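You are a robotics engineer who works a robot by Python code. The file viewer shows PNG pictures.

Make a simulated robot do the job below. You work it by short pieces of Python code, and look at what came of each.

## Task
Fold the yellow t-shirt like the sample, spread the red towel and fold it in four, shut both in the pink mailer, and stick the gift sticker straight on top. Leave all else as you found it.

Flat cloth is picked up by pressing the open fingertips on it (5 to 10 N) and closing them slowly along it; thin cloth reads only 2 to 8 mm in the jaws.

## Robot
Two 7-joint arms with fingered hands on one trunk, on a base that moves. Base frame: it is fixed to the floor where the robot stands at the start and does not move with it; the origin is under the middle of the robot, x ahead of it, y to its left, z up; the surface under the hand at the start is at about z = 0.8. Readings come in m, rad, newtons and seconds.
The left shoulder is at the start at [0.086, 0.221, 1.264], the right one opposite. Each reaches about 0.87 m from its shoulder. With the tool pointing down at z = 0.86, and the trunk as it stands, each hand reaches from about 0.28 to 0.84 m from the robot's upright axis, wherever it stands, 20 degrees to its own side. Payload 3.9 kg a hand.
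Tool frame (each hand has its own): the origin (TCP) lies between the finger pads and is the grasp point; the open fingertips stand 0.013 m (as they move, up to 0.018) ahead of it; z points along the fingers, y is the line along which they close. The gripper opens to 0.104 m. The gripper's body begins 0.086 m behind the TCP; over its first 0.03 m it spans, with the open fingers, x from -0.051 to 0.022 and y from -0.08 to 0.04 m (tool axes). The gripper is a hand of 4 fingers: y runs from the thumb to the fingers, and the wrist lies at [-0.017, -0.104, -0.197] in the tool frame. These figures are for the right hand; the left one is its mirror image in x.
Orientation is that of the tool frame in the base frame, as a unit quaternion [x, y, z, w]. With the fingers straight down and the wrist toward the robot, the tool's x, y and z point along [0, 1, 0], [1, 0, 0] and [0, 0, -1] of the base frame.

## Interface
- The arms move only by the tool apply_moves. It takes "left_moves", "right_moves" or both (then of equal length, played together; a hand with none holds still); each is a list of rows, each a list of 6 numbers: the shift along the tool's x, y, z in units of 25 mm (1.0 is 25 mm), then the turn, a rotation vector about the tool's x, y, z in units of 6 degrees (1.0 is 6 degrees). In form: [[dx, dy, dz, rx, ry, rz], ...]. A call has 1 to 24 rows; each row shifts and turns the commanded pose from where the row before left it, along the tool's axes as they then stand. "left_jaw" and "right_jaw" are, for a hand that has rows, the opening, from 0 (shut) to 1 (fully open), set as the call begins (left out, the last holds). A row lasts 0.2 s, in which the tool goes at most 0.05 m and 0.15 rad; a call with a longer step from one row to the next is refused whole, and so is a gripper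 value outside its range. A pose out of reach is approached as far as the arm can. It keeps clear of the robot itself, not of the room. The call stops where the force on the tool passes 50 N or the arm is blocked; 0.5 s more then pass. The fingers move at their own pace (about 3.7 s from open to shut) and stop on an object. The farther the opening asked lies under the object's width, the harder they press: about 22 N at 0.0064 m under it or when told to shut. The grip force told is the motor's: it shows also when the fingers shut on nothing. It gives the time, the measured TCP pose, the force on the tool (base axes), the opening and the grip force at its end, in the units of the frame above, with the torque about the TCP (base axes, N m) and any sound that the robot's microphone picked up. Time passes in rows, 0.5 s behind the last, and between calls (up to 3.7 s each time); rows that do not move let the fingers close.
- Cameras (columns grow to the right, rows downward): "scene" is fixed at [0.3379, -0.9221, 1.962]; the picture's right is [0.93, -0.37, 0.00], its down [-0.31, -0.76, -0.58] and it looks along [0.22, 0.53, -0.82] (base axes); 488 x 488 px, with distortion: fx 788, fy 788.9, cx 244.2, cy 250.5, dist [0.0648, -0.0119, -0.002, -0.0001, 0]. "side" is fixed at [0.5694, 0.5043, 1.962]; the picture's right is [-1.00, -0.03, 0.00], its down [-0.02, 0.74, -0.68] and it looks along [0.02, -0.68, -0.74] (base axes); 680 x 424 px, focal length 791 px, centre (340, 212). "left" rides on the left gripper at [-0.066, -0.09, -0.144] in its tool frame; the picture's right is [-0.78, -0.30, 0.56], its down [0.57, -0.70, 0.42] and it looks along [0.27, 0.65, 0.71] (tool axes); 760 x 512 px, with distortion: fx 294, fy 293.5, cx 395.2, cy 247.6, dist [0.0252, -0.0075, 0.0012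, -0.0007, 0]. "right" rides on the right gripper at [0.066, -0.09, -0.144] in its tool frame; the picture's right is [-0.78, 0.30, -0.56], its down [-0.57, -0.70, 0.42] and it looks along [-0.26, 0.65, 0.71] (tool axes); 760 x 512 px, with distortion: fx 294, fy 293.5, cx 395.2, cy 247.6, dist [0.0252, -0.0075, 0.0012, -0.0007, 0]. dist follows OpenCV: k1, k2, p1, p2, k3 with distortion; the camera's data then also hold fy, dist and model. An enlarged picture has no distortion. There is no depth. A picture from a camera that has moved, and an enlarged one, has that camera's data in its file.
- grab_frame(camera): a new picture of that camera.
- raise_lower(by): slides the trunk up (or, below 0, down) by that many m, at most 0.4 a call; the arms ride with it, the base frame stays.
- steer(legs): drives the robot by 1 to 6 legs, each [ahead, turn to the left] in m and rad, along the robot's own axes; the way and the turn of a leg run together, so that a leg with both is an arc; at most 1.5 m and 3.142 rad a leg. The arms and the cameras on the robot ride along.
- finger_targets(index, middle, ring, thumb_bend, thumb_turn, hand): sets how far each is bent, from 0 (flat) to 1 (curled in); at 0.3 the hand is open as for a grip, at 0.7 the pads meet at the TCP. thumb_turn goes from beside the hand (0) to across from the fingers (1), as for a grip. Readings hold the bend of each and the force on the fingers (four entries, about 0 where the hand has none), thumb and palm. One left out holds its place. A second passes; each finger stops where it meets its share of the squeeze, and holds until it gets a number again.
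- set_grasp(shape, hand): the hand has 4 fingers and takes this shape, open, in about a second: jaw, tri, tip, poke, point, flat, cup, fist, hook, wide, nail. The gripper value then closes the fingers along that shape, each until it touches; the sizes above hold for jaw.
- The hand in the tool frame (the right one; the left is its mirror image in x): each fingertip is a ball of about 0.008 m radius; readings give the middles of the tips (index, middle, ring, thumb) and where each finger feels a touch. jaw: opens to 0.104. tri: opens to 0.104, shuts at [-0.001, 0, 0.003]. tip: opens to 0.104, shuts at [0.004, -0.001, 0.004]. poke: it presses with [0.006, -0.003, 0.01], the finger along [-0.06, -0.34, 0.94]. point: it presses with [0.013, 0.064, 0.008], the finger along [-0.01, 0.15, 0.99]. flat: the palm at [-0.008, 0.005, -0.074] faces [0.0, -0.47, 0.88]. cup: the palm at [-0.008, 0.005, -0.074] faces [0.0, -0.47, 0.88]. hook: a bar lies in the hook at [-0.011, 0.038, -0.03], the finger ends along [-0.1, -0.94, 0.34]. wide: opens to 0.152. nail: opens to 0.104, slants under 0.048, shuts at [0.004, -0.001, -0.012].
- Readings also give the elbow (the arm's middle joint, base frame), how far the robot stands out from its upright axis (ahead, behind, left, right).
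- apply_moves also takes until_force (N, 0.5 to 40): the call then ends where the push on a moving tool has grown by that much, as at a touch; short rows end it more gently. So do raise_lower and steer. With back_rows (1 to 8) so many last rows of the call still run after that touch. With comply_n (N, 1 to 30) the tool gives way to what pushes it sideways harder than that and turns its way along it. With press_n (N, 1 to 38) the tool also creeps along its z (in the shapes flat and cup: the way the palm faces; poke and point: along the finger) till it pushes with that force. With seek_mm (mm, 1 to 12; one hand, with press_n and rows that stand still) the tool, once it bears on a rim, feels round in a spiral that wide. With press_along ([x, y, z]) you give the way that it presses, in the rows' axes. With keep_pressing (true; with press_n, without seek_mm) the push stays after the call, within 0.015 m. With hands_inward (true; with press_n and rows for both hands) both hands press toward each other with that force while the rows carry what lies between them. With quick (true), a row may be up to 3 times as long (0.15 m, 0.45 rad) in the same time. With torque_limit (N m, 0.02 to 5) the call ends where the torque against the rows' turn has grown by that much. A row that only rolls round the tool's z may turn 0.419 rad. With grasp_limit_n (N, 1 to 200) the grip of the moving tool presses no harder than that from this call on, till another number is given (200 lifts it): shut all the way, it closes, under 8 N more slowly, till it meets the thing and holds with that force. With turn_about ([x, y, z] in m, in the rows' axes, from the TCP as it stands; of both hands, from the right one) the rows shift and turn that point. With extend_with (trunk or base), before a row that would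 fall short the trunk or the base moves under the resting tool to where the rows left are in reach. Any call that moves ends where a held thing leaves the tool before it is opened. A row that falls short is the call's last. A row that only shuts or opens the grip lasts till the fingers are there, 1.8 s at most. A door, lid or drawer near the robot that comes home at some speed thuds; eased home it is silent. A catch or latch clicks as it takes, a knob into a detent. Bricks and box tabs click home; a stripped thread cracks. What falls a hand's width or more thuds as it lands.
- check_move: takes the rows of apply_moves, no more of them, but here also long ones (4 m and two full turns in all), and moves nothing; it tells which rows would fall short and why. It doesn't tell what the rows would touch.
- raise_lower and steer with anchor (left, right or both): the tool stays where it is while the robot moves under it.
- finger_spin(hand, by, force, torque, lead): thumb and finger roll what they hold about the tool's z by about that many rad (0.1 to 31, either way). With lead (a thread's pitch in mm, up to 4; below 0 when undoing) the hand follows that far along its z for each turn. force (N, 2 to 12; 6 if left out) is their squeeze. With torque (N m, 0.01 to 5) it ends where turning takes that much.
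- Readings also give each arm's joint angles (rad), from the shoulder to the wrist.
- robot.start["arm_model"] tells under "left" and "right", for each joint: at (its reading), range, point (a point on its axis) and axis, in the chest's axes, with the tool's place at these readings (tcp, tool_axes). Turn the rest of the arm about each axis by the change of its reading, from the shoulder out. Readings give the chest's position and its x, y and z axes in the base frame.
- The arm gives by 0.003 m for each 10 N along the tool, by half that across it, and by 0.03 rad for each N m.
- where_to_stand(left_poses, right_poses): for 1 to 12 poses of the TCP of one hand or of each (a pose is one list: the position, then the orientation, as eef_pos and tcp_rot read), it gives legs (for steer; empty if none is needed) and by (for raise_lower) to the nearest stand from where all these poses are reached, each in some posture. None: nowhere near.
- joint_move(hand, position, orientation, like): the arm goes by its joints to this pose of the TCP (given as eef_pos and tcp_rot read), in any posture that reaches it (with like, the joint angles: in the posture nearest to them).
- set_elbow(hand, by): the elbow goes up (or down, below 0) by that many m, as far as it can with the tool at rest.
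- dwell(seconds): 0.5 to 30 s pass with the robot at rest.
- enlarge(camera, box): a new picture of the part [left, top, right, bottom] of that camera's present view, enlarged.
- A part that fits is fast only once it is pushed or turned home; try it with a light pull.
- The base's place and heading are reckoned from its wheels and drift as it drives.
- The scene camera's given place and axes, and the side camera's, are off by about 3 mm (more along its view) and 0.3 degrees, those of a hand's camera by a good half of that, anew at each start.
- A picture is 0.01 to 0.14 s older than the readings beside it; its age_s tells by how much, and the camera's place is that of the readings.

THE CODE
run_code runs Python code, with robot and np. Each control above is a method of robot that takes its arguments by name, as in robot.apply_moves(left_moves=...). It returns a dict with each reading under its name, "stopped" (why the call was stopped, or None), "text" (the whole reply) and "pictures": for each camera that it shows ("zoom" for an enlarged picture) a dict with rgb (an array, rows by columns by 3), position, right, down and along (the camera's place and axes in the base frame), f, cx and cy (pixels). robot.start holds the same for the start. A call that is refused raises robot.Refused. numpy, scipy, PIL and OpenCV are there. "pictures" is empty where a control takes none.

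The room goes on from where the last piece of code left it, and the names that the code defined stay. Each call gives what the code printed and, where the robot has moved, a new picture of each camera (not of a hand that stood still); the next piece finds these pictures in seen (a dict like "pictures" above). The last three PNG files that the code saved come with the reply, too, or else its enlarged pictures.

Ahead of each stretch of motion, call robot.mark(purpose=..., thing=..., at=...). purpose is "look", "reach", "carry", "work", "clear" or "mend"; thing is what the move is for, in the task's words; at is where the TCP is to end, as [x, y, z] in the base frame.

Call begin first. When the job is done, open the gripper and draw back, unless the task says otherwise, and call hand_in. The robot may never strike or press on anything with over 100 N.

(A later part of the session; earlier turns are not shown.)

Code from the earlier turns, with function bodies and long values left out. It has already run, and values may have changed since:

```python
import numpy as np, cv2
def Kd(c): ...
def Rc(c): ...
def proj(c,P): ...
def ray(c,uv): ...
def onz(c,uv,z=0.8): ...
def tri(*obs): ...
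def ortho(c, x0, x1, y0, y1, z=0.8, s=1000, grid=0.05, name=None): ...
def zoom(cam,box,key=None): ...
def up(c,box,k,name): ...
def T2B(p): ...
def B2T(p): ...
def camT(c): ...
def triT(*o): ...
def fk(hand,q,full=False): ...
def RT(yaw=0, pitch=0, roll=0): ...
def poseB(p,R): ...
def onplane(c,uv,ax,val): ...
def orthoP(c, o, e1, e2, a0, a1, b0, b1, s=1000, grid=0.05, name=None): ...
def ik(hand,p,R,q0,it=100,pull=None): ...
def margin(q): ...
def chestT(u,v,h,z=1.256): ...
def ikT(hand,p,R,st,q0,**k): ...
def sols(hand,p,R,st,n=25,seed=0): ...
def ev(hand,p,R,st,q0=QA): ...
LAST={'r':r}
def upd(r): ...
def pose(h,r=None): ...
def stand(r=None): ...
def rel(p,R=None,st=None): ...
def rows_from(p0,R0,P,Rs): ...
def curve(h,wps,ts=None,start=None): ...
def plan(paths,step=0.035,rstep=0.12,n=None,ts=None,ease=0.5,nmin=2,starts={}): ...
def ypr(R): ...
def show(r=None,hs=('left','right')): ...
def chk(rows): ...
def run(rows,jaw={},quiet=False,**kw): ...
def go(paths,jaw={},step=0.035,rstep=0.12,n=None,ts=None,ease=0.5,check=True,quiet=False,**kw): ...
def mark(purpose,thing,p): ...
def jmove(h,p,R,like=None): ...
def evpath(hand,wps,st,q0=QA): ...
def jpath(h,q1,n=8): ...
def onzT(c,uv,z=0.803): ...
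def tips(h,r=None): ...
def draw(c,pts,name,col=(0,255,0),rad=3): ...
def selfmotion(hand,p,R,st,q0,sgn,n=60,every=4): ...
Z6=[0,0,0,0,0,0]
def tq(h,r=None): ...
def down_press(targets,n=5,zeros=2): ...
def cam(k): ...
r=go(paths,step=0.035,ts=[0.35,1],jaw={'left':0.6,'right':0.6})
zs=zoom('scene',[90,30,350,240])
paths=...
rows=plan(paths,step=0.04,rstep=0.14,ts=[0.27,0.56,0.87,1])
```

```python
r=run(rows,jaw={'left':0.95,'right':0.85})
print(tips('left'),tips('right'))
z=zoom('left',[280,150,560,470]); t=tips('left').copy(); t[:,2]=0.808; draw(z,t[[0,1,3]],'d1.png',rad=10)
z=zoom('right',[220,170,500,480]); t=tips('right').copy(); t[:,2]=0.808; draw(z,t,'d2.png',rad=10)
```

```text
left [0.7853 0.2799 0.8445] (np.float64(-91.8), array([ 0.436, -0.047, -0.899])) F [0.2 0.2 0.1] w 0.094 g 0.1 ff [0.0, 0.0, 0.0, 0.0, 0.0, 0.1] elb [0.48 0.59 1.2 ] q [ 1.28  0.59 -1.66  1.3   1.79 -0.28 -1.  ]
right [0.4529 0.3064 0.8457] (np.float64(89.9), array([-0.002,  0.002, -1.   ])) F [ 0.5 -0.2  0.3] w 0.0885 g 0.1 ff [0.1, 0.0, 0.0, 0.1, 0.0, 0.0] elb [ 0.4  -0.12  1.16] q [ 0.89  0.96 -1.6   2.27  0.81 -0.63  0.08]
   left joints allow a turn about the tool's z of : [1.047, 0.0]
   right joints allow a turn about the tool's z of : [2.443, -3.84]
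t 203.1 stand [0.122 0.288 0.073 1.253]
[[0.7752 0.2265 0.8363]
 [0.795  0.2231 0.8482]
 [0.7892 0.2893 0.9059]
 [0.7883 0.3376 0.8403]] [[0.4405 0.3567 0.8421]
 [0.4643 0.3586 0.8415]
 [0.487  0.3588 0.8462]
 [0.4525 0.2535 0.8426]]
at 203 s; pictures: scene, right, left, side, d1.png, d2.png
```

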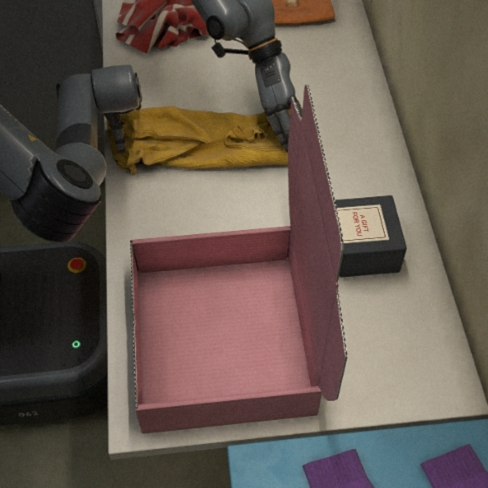

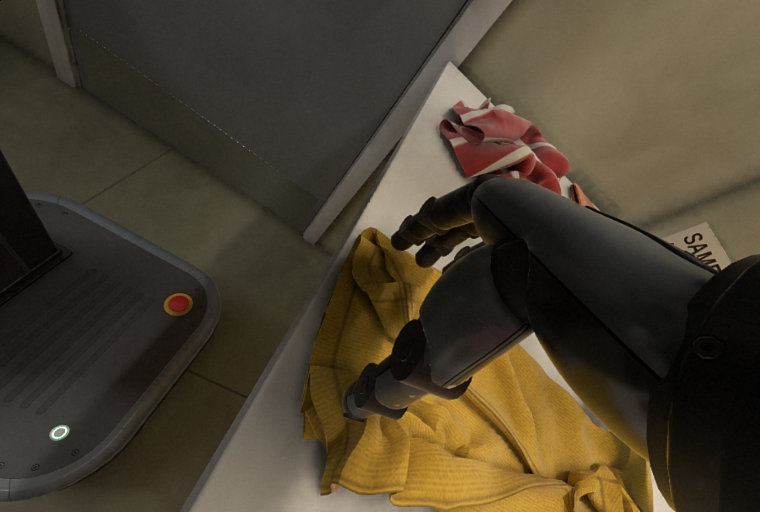

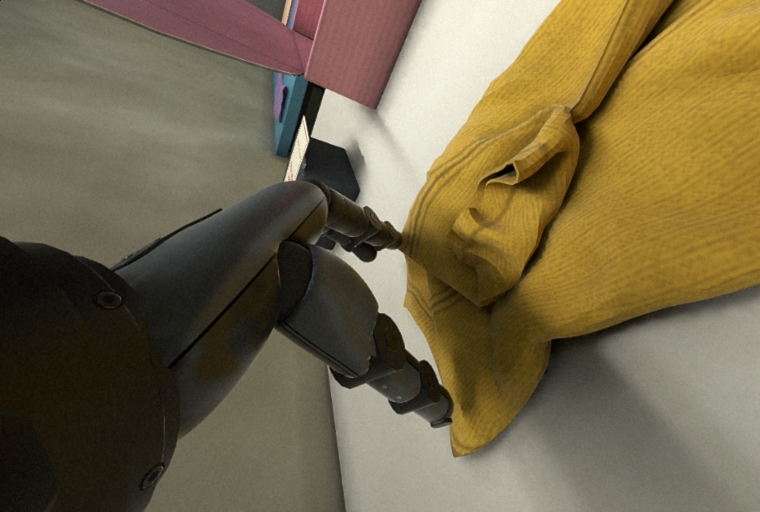

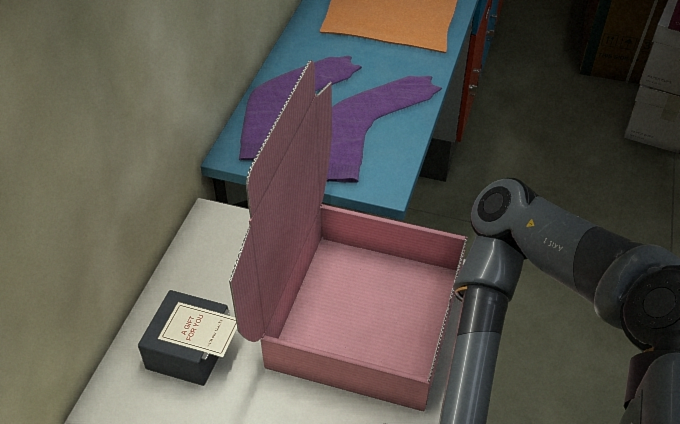

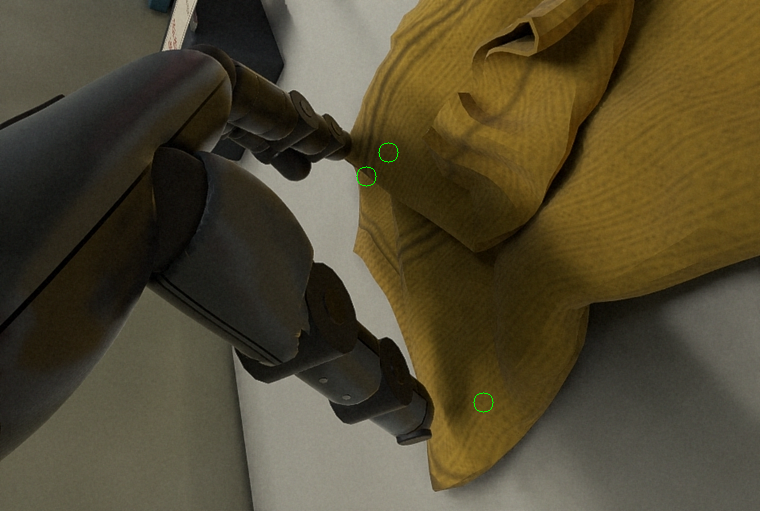

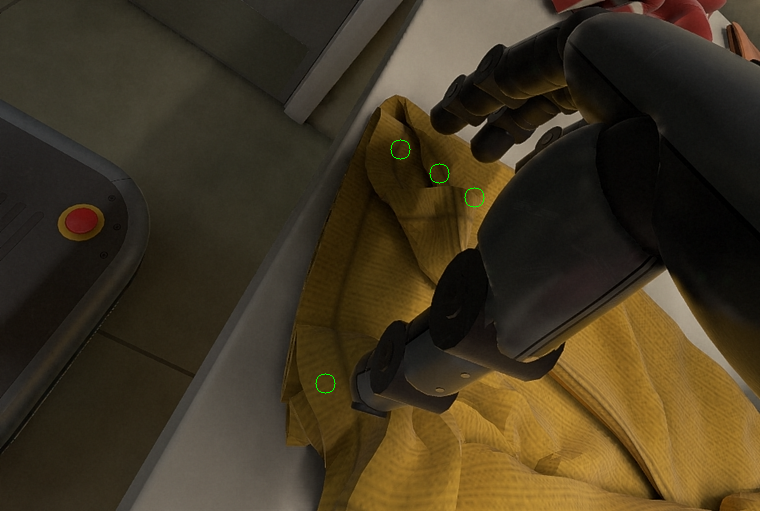

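```python
mark('work','yellow t-shirt',[0.835,0.281,0.815])
r=go({'left':[([0.789,0.28,0.826],RT(-92,4,26))],'right':[([0.453,0.306,0.828],RT(90,1,0))]},n=3,quiet=True)
r=down_press({'left':([0.789,0.28,0.818],RT(-92,4,26)),'right':([0.453,0.306,0.82],RT(90,1,0))},n=5,zeros=3); show(r); print(tq('left'),tq('right'))
p,R=pose('left')
rows=plan({'left':[(p+[0.045,0.002,0],R)]},n=8,ease=0.3); rows['right']=[Z6]*8
r=run(rows,press_n=5); print(tq('left'),tq('right'))
zs=zoom('scene',[90,30,350,240])
ortho(camT(zs),0.35,1.0,0.0,0.65,z=0.808,s=1300,name='o1.png')
```

```text
left [0.7916 0.279  0.8172] (np.float64(-92.1), array([ 0.439, -0.076, -0.895])) F [0.1 0.9 5. ] w 0.0952 g 0.0 ff [0.1, 0.0, 0.1, 0.0, 0.0, 0.1] elb [0.47 0.58 1.16] q [ 1.16  0.52 -1.51  1.16  1.86 -0.36 -1.22]
right [0.4518 0.3068 0.8156] (np.float64(90.3), array([-0.001,  0.018, -1.   ])) F [0.4 0.  4.3] w 0.0885 g 0.1 ff [0.1, 0.0, 0.1, 0.0, 0.0, 0.0] elb [ 0.4  -0.12  1.14] q [ 0.84  0.92 -1.62  2.19  0.78 -0.57  0.04]
   left_mean force : [0.02, 0.38, 4.82]
   right_mean force : [0.36, -0.49, 3.72]
   left joints allow a turn about the tool's z of : [0.698, 0.0]
   right joints allow a turn about the tool's z of : [2.618, -4.014]
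t 205.8 stand [0.122 0.288 0.073 1.253]
(array([ 2.27, -0.52, -4.51]), array([ 0.213, -0.035,  0.113])) (array([-0.41,  0.09, -4.3 ]), array([0.104, 0.003, 0.   ]))
left [0.834  0.2816 0.8186] (np.float64(-92.1), array([ 0.434, -0.077, -0.898])) F [-0.4 -0.1  0.9] w 0.0868 g 0.0 ff [0.1, 0.1, 0.0, 0.0, 0.0, 0.0] elb [0.47 0.53 1.15] q [ 1.12  0.32 -1.26  0.77  1.94 -0.58 -1.53]
right [0.4522 0.3058 0.8159] (np.float64(90.3), array([ 0.   ,  0.012, -1.   ])) F [ 0.2 -0.4  5.9] w 0.0885 g 2.9 ff [0.0, 0.0, 0.0, 0.0, 0.0, 0.1] elb [ 0.4  -0.12  1.14] q [ 0.84  0.93 -1.62  2.19  0.78 -0.58  0.04]
   left joints allow a turn about the tool's z of : [0.175, -0.175]
   right joints allow a turn about the tool's z of : [2.618, -4.014]
t 207.8 stand [0.122 0.288 0.073 1.253]
(array([ 0.05,  0.18, -0.97]), array([ 0.067, -0.029,  0.008])) (array([-0.2 , -0.29, -5.9 ]), array([ 0.199,  0.008, -0.01 ]))
at 209 s; pictures: scene, right, left, side, o1.png
```

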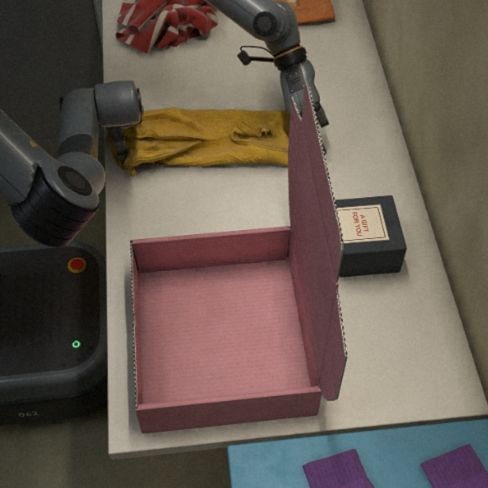

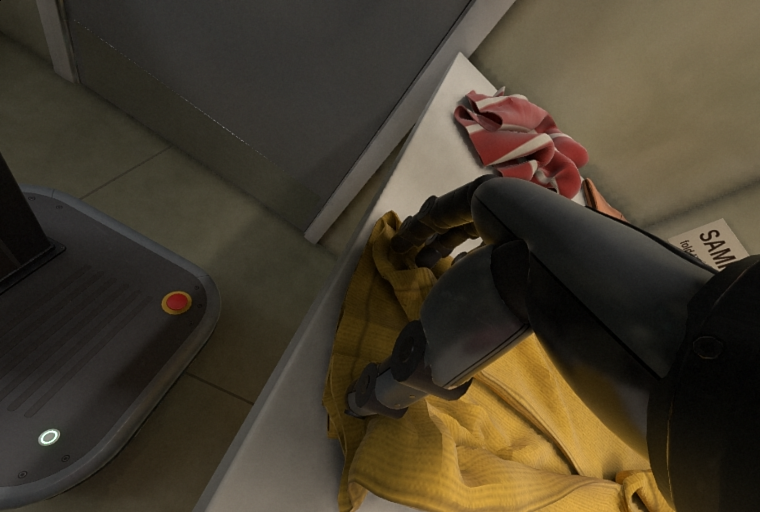

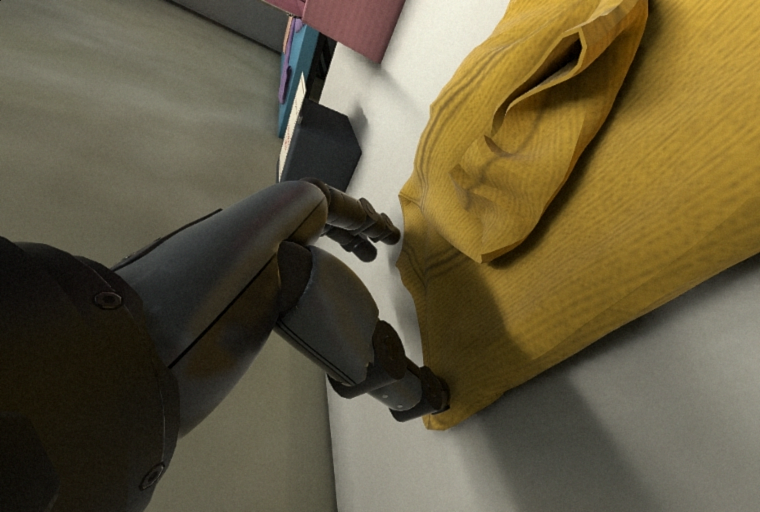

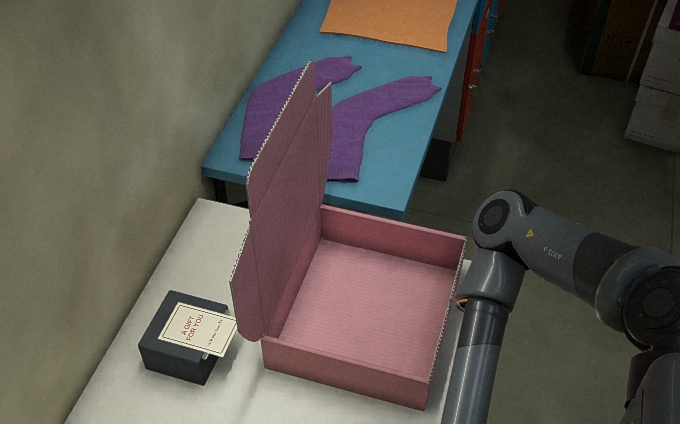

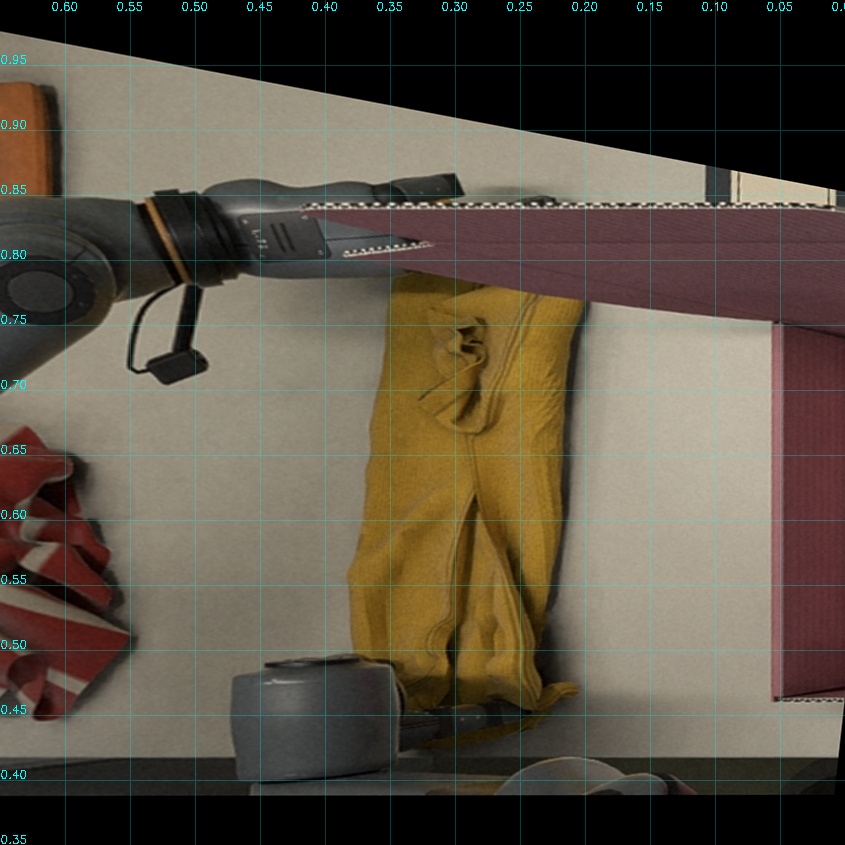

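```python
zs=zoom('scene',[90,30,350,240]); ortho(camT(zs),0.35,1.0,0.0,0.65,z=0.806,s=1300,name='o1.png')
sd=cam('side')
from PIL import Image
Image.fromarray(sd['rgb']).save('side.png')
sc=cam('scene')
Image.fromarray(sc['rgb']).resize((976,976),Image.LANCZOS).save('scene.png')
print(pose('left'),pose('right'))
```

```text
(array([0.834 , 0.2816, 0.8186]), array([[ 0.9003, -0.0357,  0.4338],
       [-0.0027, -0.9971, -0.0766],
       [ 0.4352,  0.0678, -0.8978]])) (array([0.4522, 0.3058, 0.8159]), array([[-1.    , -0.0055,  0.0003],
       [-0.0054,  0.9999,  0.0122],
       [-0.0004,  0.0122, -0.9999]]))
at 213 s; pictures: o1.png, side.png, scene.png
```

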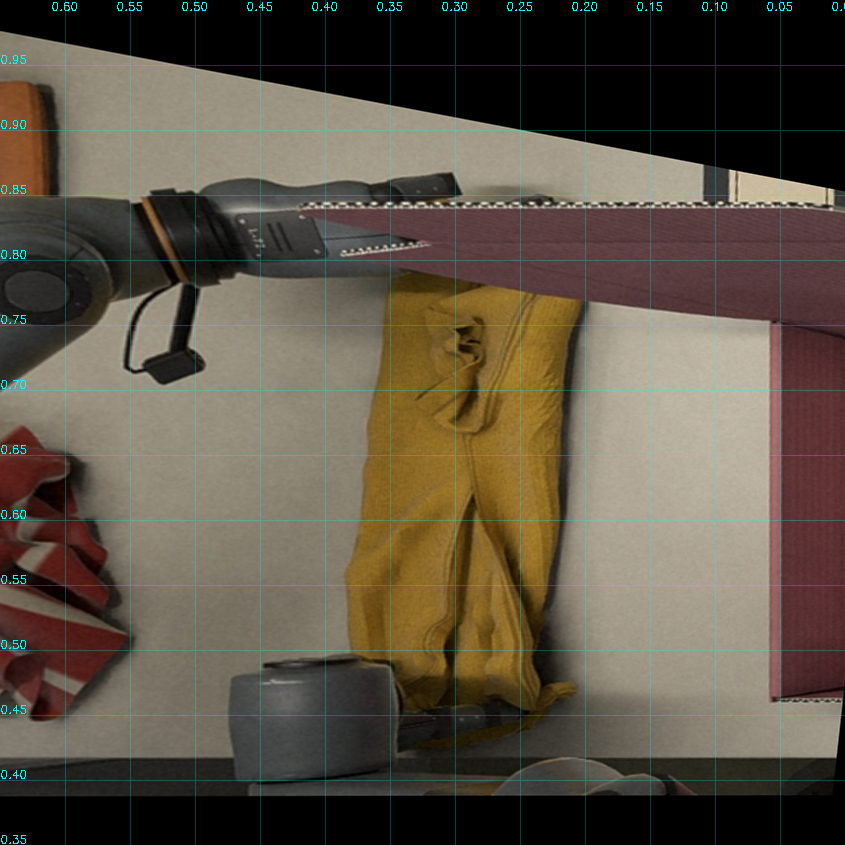

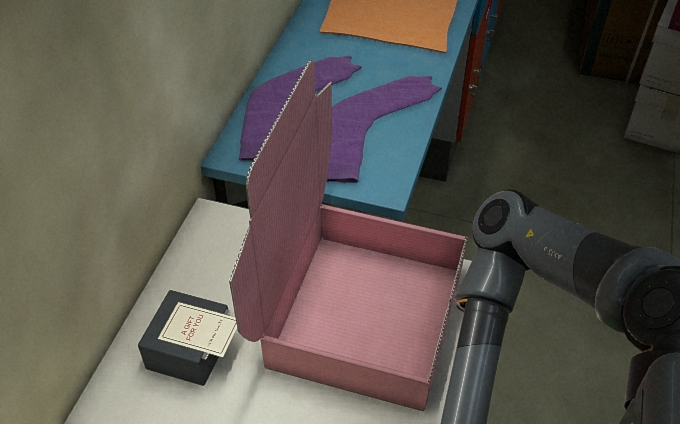

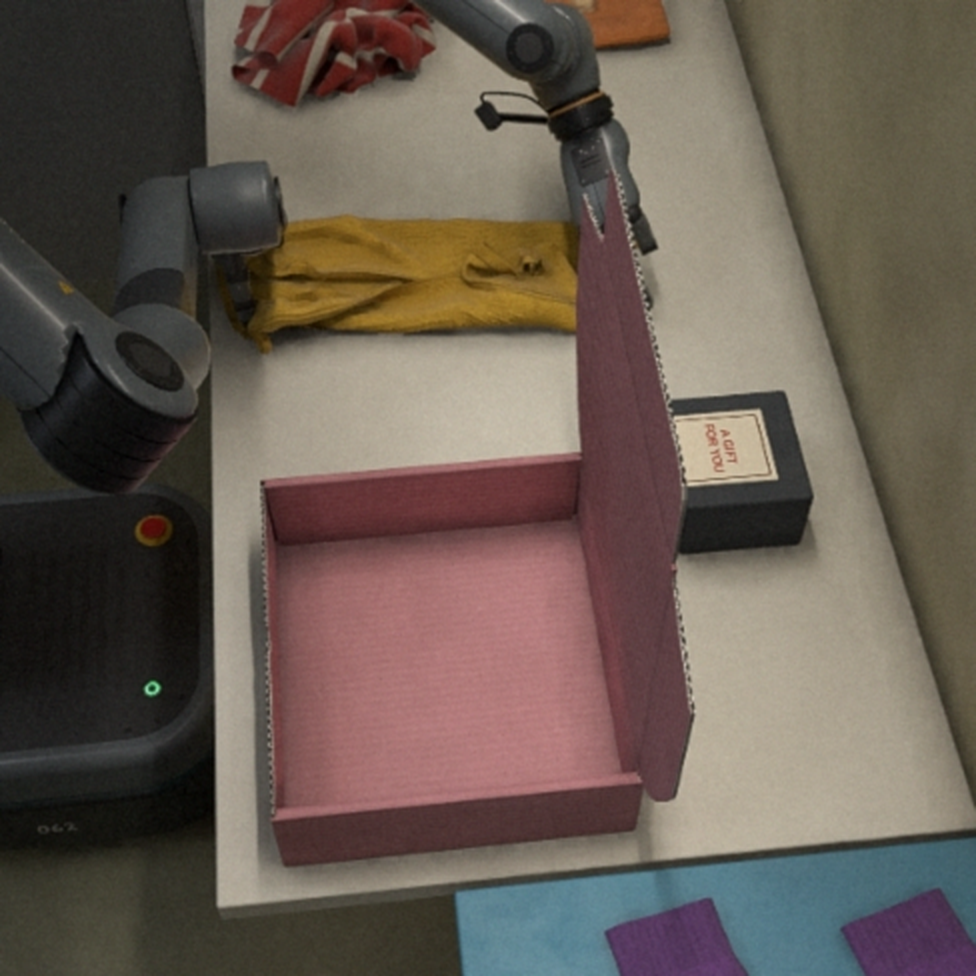

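```python
cl=cam('left'); cr=cam('right')
Image.fromarray(cl['rgb']).resize((1140,768),Image.LANCZOS).save('l.png')
Image.fromarray(cr['rgb']).resize((1140,768),Image.LANCZOS).save('r.png')
show()
print(tips('left').round(3),tips('right').round(3))
```

```text
left [0.834  0.2816 0.8186] (np.float64(-92.1), array([ 0.434, -0.077, -0.898])) F [-0.4 -0.1  0.9] w 0.0868 g 0.0 ff [0.1, 0.1, 0.0, 0.0, 0.0, 0.0] elb [0.47 0.53 1.15] q [ 1.12  0.32 -1.26  0.77  1.94 -0.58 -1.53]
right [0.4522 0.3058 0.8159] (np.float64(90.3), array([ 0.   ,  0.012, -1.   ])) F [ 0.2 -0.4  5.9] w 0.0885 g 2.9 ff [0.0, 0.0, 0.0, 0.0, 0.0, 0.1] elb [ 0.4  -0.12  1.14] q [ 0.84  0.93 -1.62  2.19  0.78 -0.58  0.04]
   left joints allow a turn about the tool's z of : [0.175, -0.175]
   right joints allow a turn about the tool's z of : [2.618, -4.014]
t 207.8 stand [0.122 0.288 0.073 1.253]
[[0.823 0.225 0.815]
 [0.843 0.225 0.824]
 [0.838 0.293 0.88 ]
 [0.836 0.334 0.813]] [[0.441 0.353 0.812]
 [0.463 0.356 0.813]
 [0.486 0.352 0.817]
 [0.453 0.256 0.811]]
at 216 s; pictures: l.png, r.png
```

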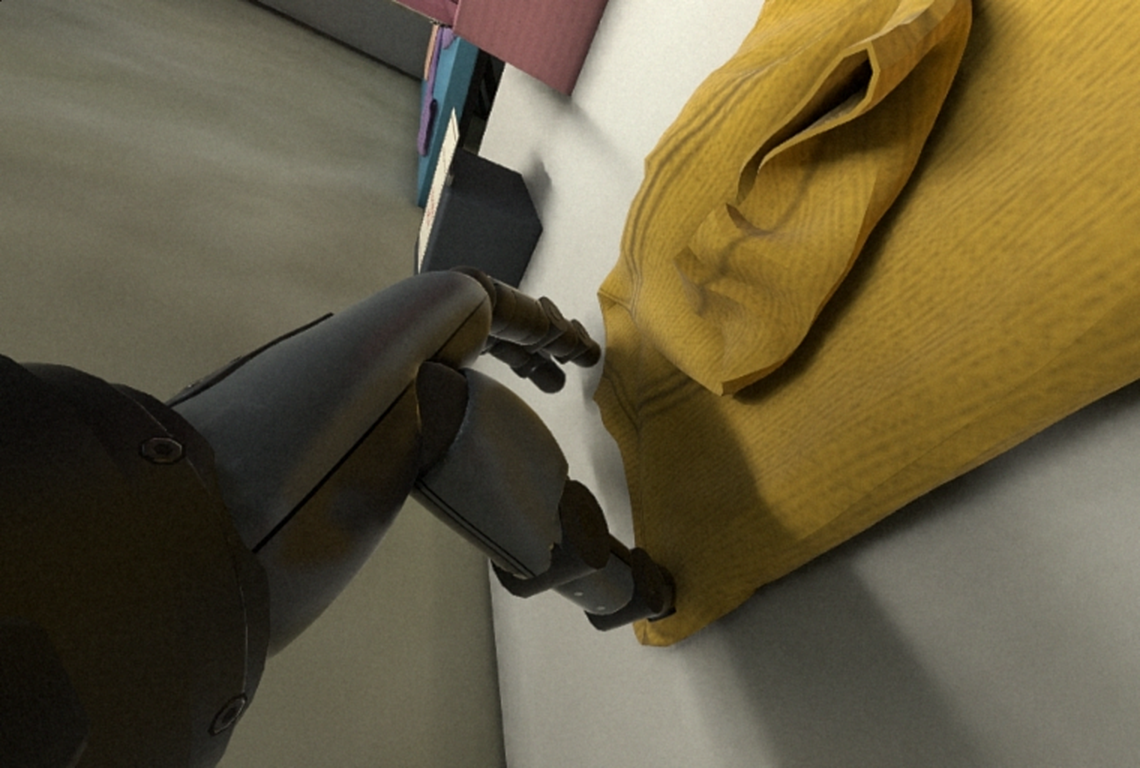

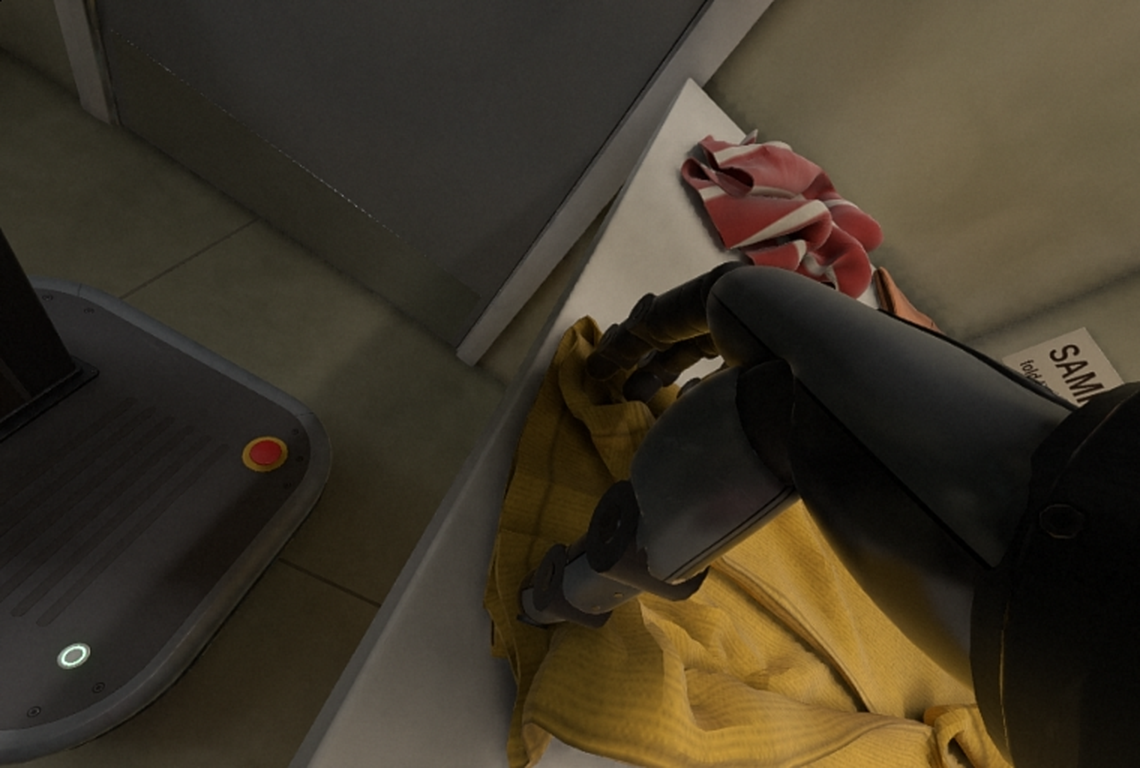

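```python
pl,Rl=pose('left'); pr,Rr=pose('right')
RL=RT(-12,2,-18); RR=RT(9,2.5,12)
PL=np.array([0.722,0.334,0.832]); PR=np.array([0.720,0.243,0.832])
tl=np.array([[-0.012,0.059,0.003],[0.011,0.06,0.004],[0,-0.06,0.001]]); tr=np.array([[0.012,0.059,0.003],[-0.011,0.06,0.004],[-0.035,0.06,0],[0,-0.06,0.001]])
print((PL+tl@RL.T).round(4)); print((PR+tr@RR.T).round(4))
print('cams',(PL+RL@[-0.066,-0.09,-0.144]).round(3),(PR+RR@[0.066,-0.09,-0.144]).round(3))
paths={'left':[(pl+[0,0,0.03],Rl),([0.77,0.345,0.885],RT(-45,3,0)),(PL+[0,0.004,0.025],RL),(PL,RL)],
       'right':[(pr+[0,0,0.03],Rr),([0.59,0.245,0.885],RT(42,2,6)),(PR+[0,-0.002,0.025],RR),(PR,RR)]}
rows=plan(paths,step=0.04,rstep=0.14,ts=[0.14,0.52,0.88,1.0],ease=0.3); print(len(rows['left'])); print(chk(rows))
```

```text
[[0.7771 0.3097 0.8349]
 [0.7828 0.3305 0.8269]
 [0.6633 0.3462 0.829 ]]
[[0.7763 0.2644 0.8341]
 [0.781  0.2426 0.8284]
 [0.7849 0.2186 0.8273]
 [0.6608 0.2338 0.8284]]
cams [0.625 0.336 0.986] [0.619 0.262 0.983]
20
every row is in reach
at 218 s; pictures: scene, side
```

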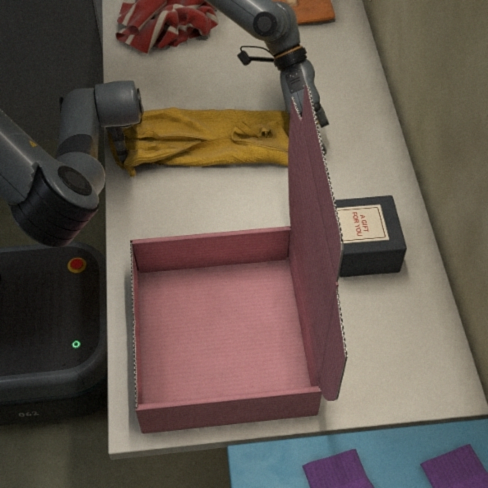

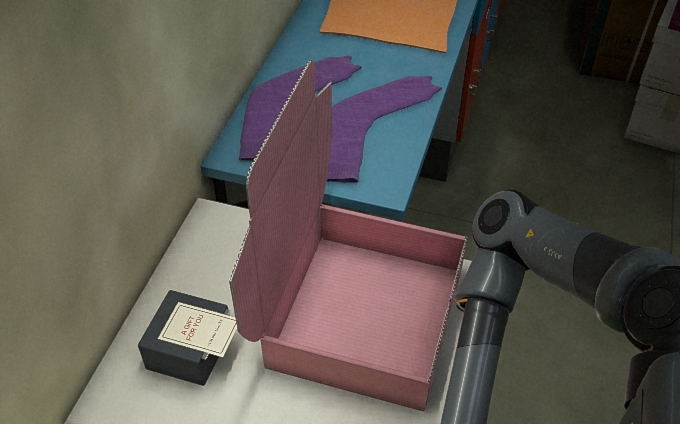

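```python
RL=RT(-12,3,-18)
paths['left'][2]=(PL+[0,0.004,0.025],RL); paths['left'][3]=(PL,RL)
rows=plan(paths,step=0.04,rstep=0.14,ts=[0.14,0.52,0.88,1.0],ease=0.3)
mark('reach','yellow t-shirt',PL)
r=run(rows,jaw={'left':1.0,'right':1.0})
print(tips('left').round(3),tips('right').round(3))
zs=zoom('scene',[90,30,350,240]); ortho(camT(zs),0.35,1.0,0.0,0.65,z=0.806,s=1300,name='o1.png')
cl=cam('left'); cr=cam('right')
Image.fromarray(cl['rgb']).resize((1140,768),Image.LANCZOS).save('l.png')
Image.fromarray(cr['rgb']).resize((1140,768),Image.LANCZOS).save('r.png')
```

```text
left [0.7224 0.3347 0.8311] (np.float64(-12.1), array([-0.015, -0.315, -0.949])) F [ 0.5 -0.3  0.1] w 0.0986 g 0.1 ff [0.0, 0.1, 0.0, 0.1, 0.0, 0.0] elb [0.4  0.68 1.12] q [ 0.81  0.81 -1.37  1.63  0.41 -0.55  1.4 ]
right [0.7203 0.2429 0.8299] (np.float64(9.0), array([ 0.014,  0.213, -0.977])) F [ 0.3 -0.4  0.6] w 0.0961 g 0.0 ff [0.0, 0.0, 0.0, 0.0, 0.0, 0.0] elb [ 0.37 -0.08  1.07] q [ 0.6   0.69 -1.09  1.66  0.32 -0.82  1.18]
   left joints allow a turn about the tool's z of : [1.745, -1.222]
   right joints allow a turn about the tool's z of : [1.047, -0.698]
t 224.0 stand [0.122 0.288 0.073 1.254]
[[0.776 0.311 0.835]
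 [0.784 0.331 0.828]
 [0.723 0.381 0.872]
 [0.664 0.347 0.827]] [[0.777 0.264 0.833]
 [0.782 0.242 0.827]
 [0.785 0.219 0.826]
 [0.661 0.234 0.826]]
at 227 s; pictures: scene, right, left, side, o1.png, l.png, r.png
```

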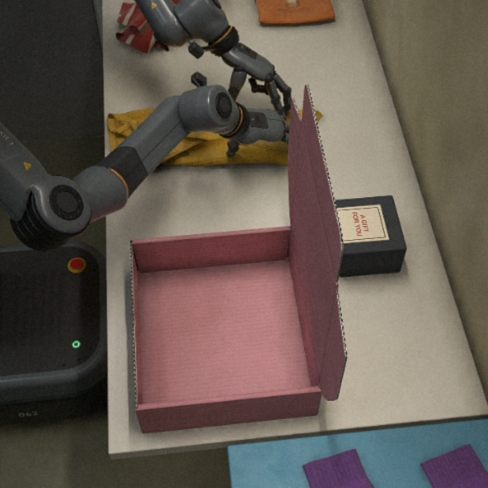

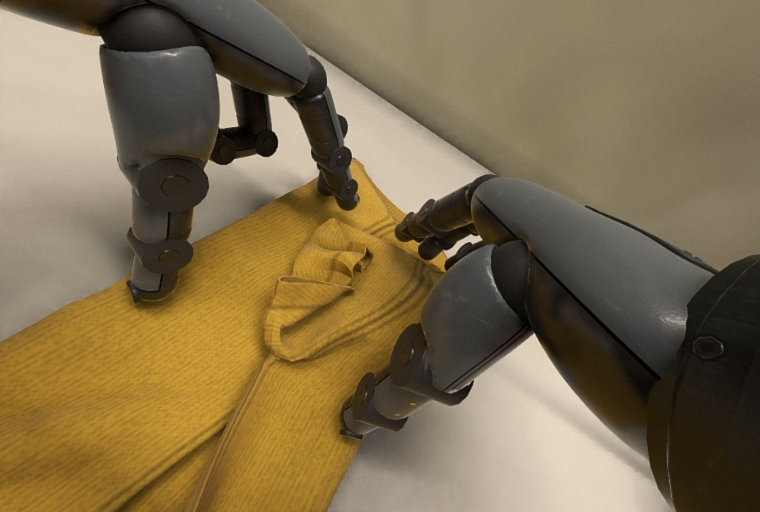

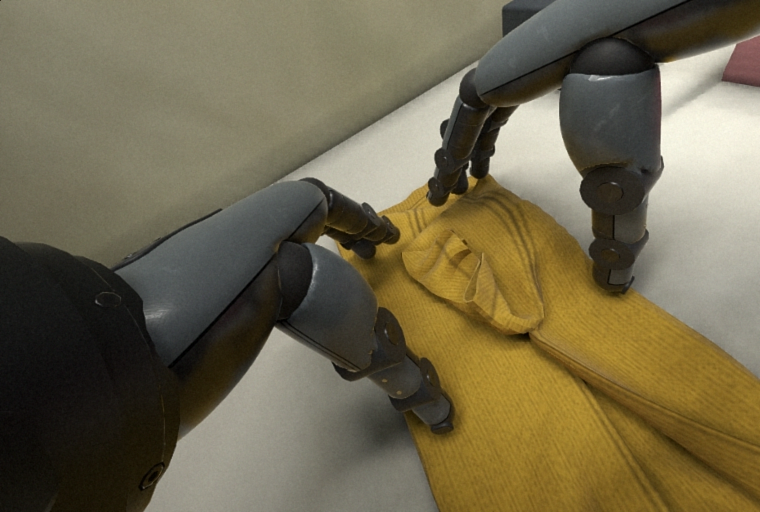

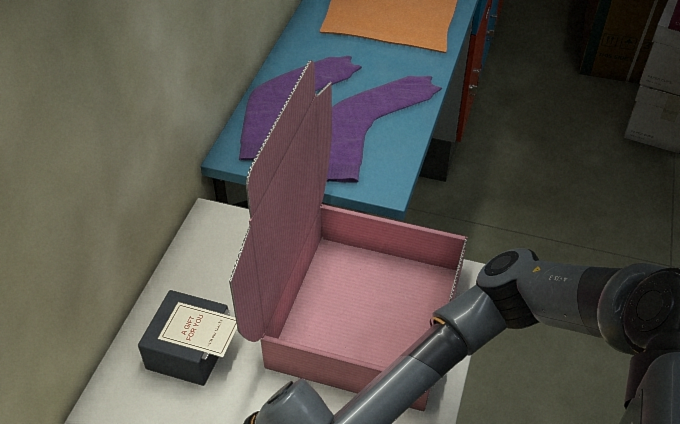

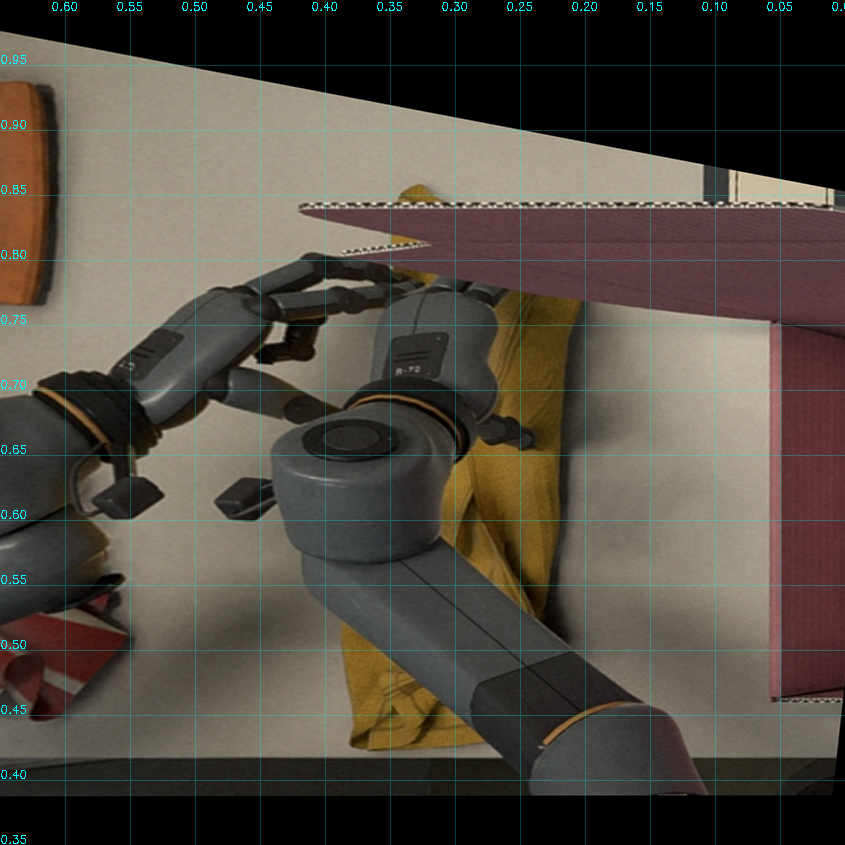

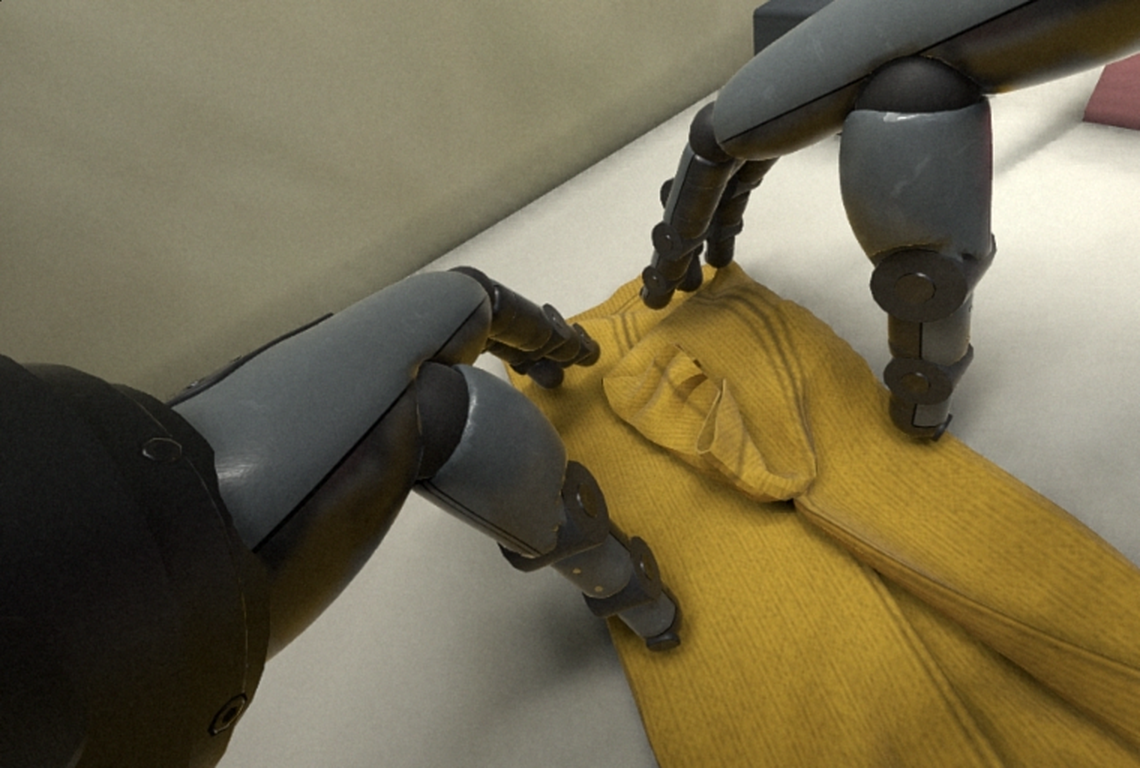

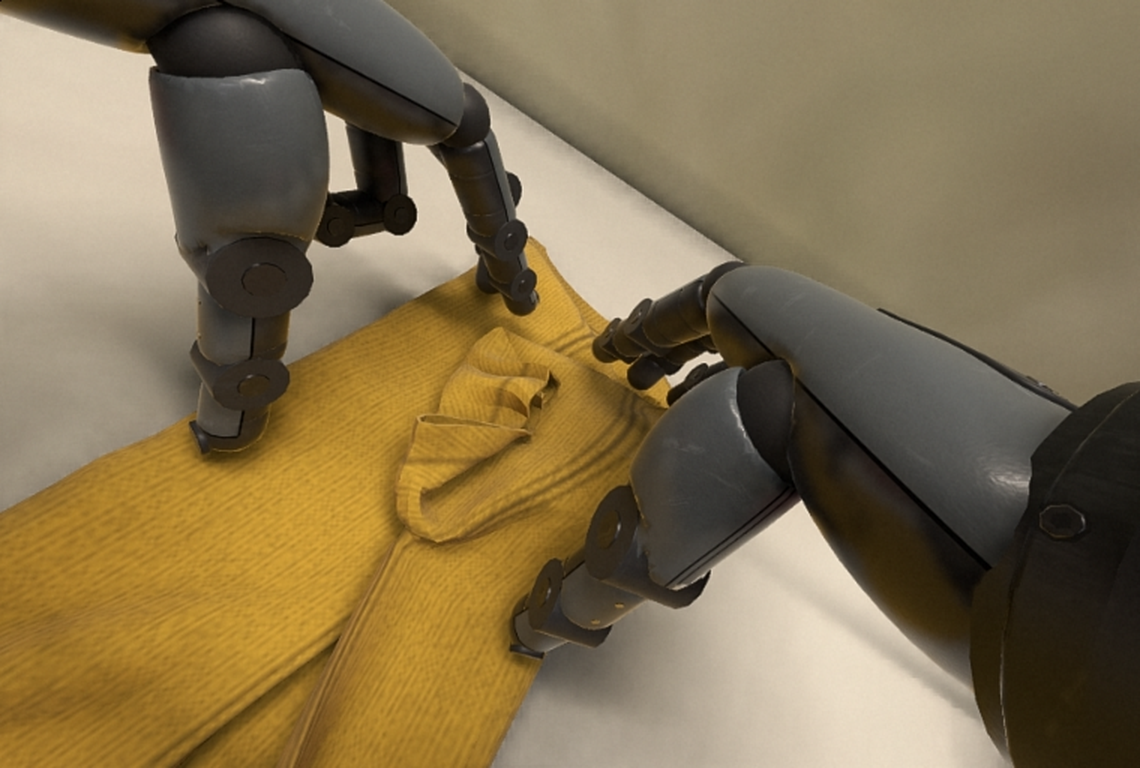

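```python
def omark(c,u0,u1,v0,v1,z,s,name,pts=[]):
    im=ortho(camT(c),u0,u1,v0,v1,z=z,s=s)
    for p in pts:
        cv2.circle(im,(int((v1-p[1])*s),int((u1-p[0])*s)),int(0.008*s),(0,255,0),1)
    if name: Image.fromarray(im).save(name)
    return im
P=np.r_[tips('left')[[0,1,3]],tips('right')]
a=omark(cl,0.52,0.9,0.14,0.44,0.806,1800,None,P); b=omark(cr,0.52,0.9,0.14,0.44,0.806,1800,None,P)
Image.fromarray(np.hstack([a,b])).save('o1.png')
```

```text
at 227 s; pictures: o1.png
```

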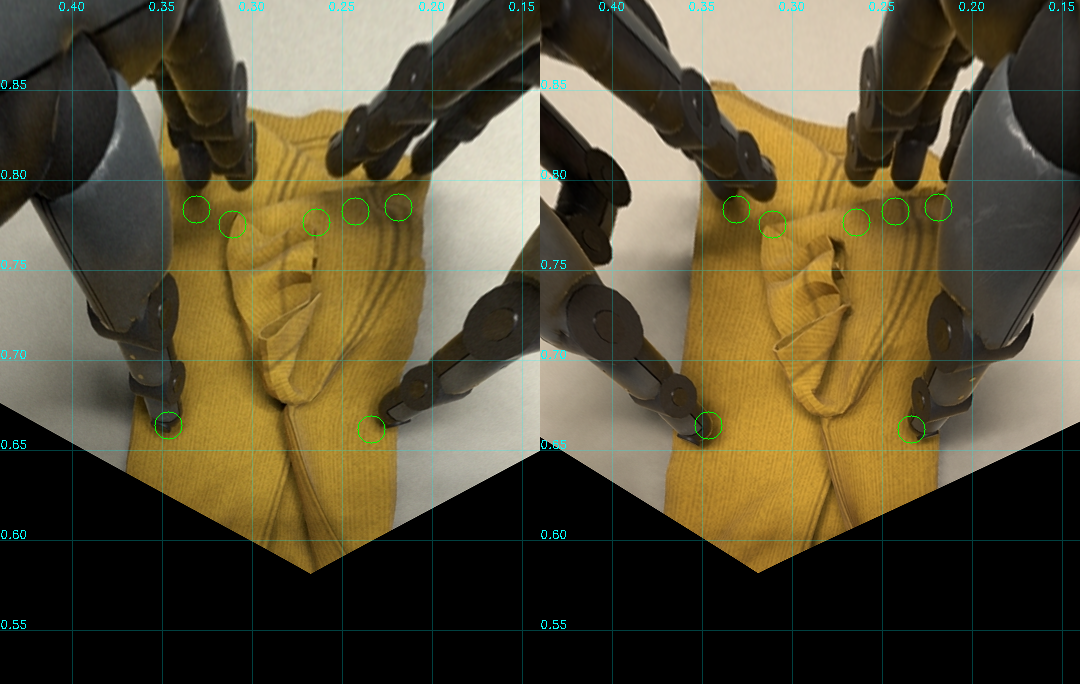

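```python
mark('work','yellow t-shirt',[0.726,0.358,0.816])
r=down_press({'left':([0.727,0.334,0.819],RL),'right':([0.727,0.243,0.820],RR)},n=5,zeros=2)
show(r); print(tips('left').round(3),tips('right').round(3)); print(tq('left'),tq('right'))
pl,Rl=pose('left'); pr,Rr=pose('right')
rows=plan({'left':[(pl+[0.002,0.026,0],Rl)],'right':[(pr+[0.006,-0.024,0],Rr)]},n=6,ease=0.3)
r=run(rows,press_n=5)
print(tips('left').round(3),tips('right').round(3)); print(tq('left'),tq('right'))
cl=cam('left'); cr=cam('right')
P=np.r_[tips('left')[[0,1,3]],tips('right')]
a=omark(cl,0.52,0.9,0.14,0.44,0.806,1800,None,P); b=omark(cr,0.52,0.9,0.14,0.44,0.806,1800,None,P)
Image.fromarray(np.hstack([a,b])).save('o1.png')
```

```text
left [0.7273 0.3313 0.816 ] (np.float64(-12.1), array([-0.015, -0.315, -0.949])) F [-0.   1.1  5.8] w 0.0984 g 0.1 ff [0.0, 0.0, 0.0, 0.0, 0.0, 0.0] elb [0.4  0.67 1.11] q [ 0.8   0.76 -1.37  1.56  0.4  -0.52  1.38]
right [0.7263 0.2439 0.8168] (np.float64(9.0), array([ 0.006,  0.216, -0.976])) F [0.  0.  0.9] w 0.0971 g 0.1 ff [0.0, 0.1, 0.0, 0.0, 0.0, 0.0] elb [ 0.38 -0.07  1.07] q [ 0.61  0.65 -1.1   1.59  0.33 -0.78  1.17]
   left_mean force : [0.5, 0.89, 4.3]
   right_mean force : [-0.06, -0.08, 0.77]
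   left joints allow a turn about the tool's z of : [1.571, -1.047]
   right joints allow a turn about the tool's z of : [0.873, -0.698]
t 228.9 stand [0.122 0.288 0.073 1.254]
[[0.78  0.307 0.82 ]
 [0.789 0.328 0.813]
 [0.728 0.378 0.857]
 [0.667 0.344 0.812]] [[0.782 0.265 0.819]
 [0.788 0.244 0.813]
 [0.791 0.22  0.812]
 [0.666 0.235 0.813]]
(array([-0.75,  0.06, -5.86]), array([0.1  , 0.05 , 0.002])) (array([ 0.19,  0.04, -0.88]), array([ 0.038, -0.015,  0.008]))
left [0.7283 0.352  0.8146] (np.float64(-12.5), array([-0.008, -0.32 , -0.947])) F [-0.  -4.1  7.9] w 0.0986 g 0.1 ff [0.1, 0.0, 0.0, 0.0, 0.1, 0.0] elb [0.4  0.68 1.12] q [ 0.79  0.81 -1.37  1.56  0.41 -0.47  1.36]
right [0.7321 0.2223 0.8127] (np.float64(9.3), array([ 0.014,  0.215, -0.977])) F [-0.3  2.1  4.3] w 0.1039 g 0.0 ff [0.0, 0.1, 0.0, 0.1, 0.1, 0.1] elb [ 0.37 -0.08  1.07] q [ 0.6   0.69 -1.09  1.57  0.36 -0.73  1.14]
   left joints allow a turn about the tool's z of : [1.571, -2.269]
   right joints allow a turn about the tool's z of : [2.094, -0.524]
t 231.1 stand [0.122 0.288 0.073 1.254]
[[0.781 0.328 0.819]
 [0.79  0.348 0.812]
 [0.729 0.399 0.856]
 [0.666 0.367 0.813]] [[0.788 0.244 0.816]
 [0.794 0.222 0.81 ]
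 [0.797 0.198 0.809]
 [0.673 0.213 0.809]]
(array([-6.22,  1.37, -6.19]), array([-0.08 ,  0.033,  0.124])) (array([ 2.97,  0.28, -3.75]), array([-0.144, -0.092, -0.199]))
at 232 s; pictures: scene, right, left, side, o1.png
```

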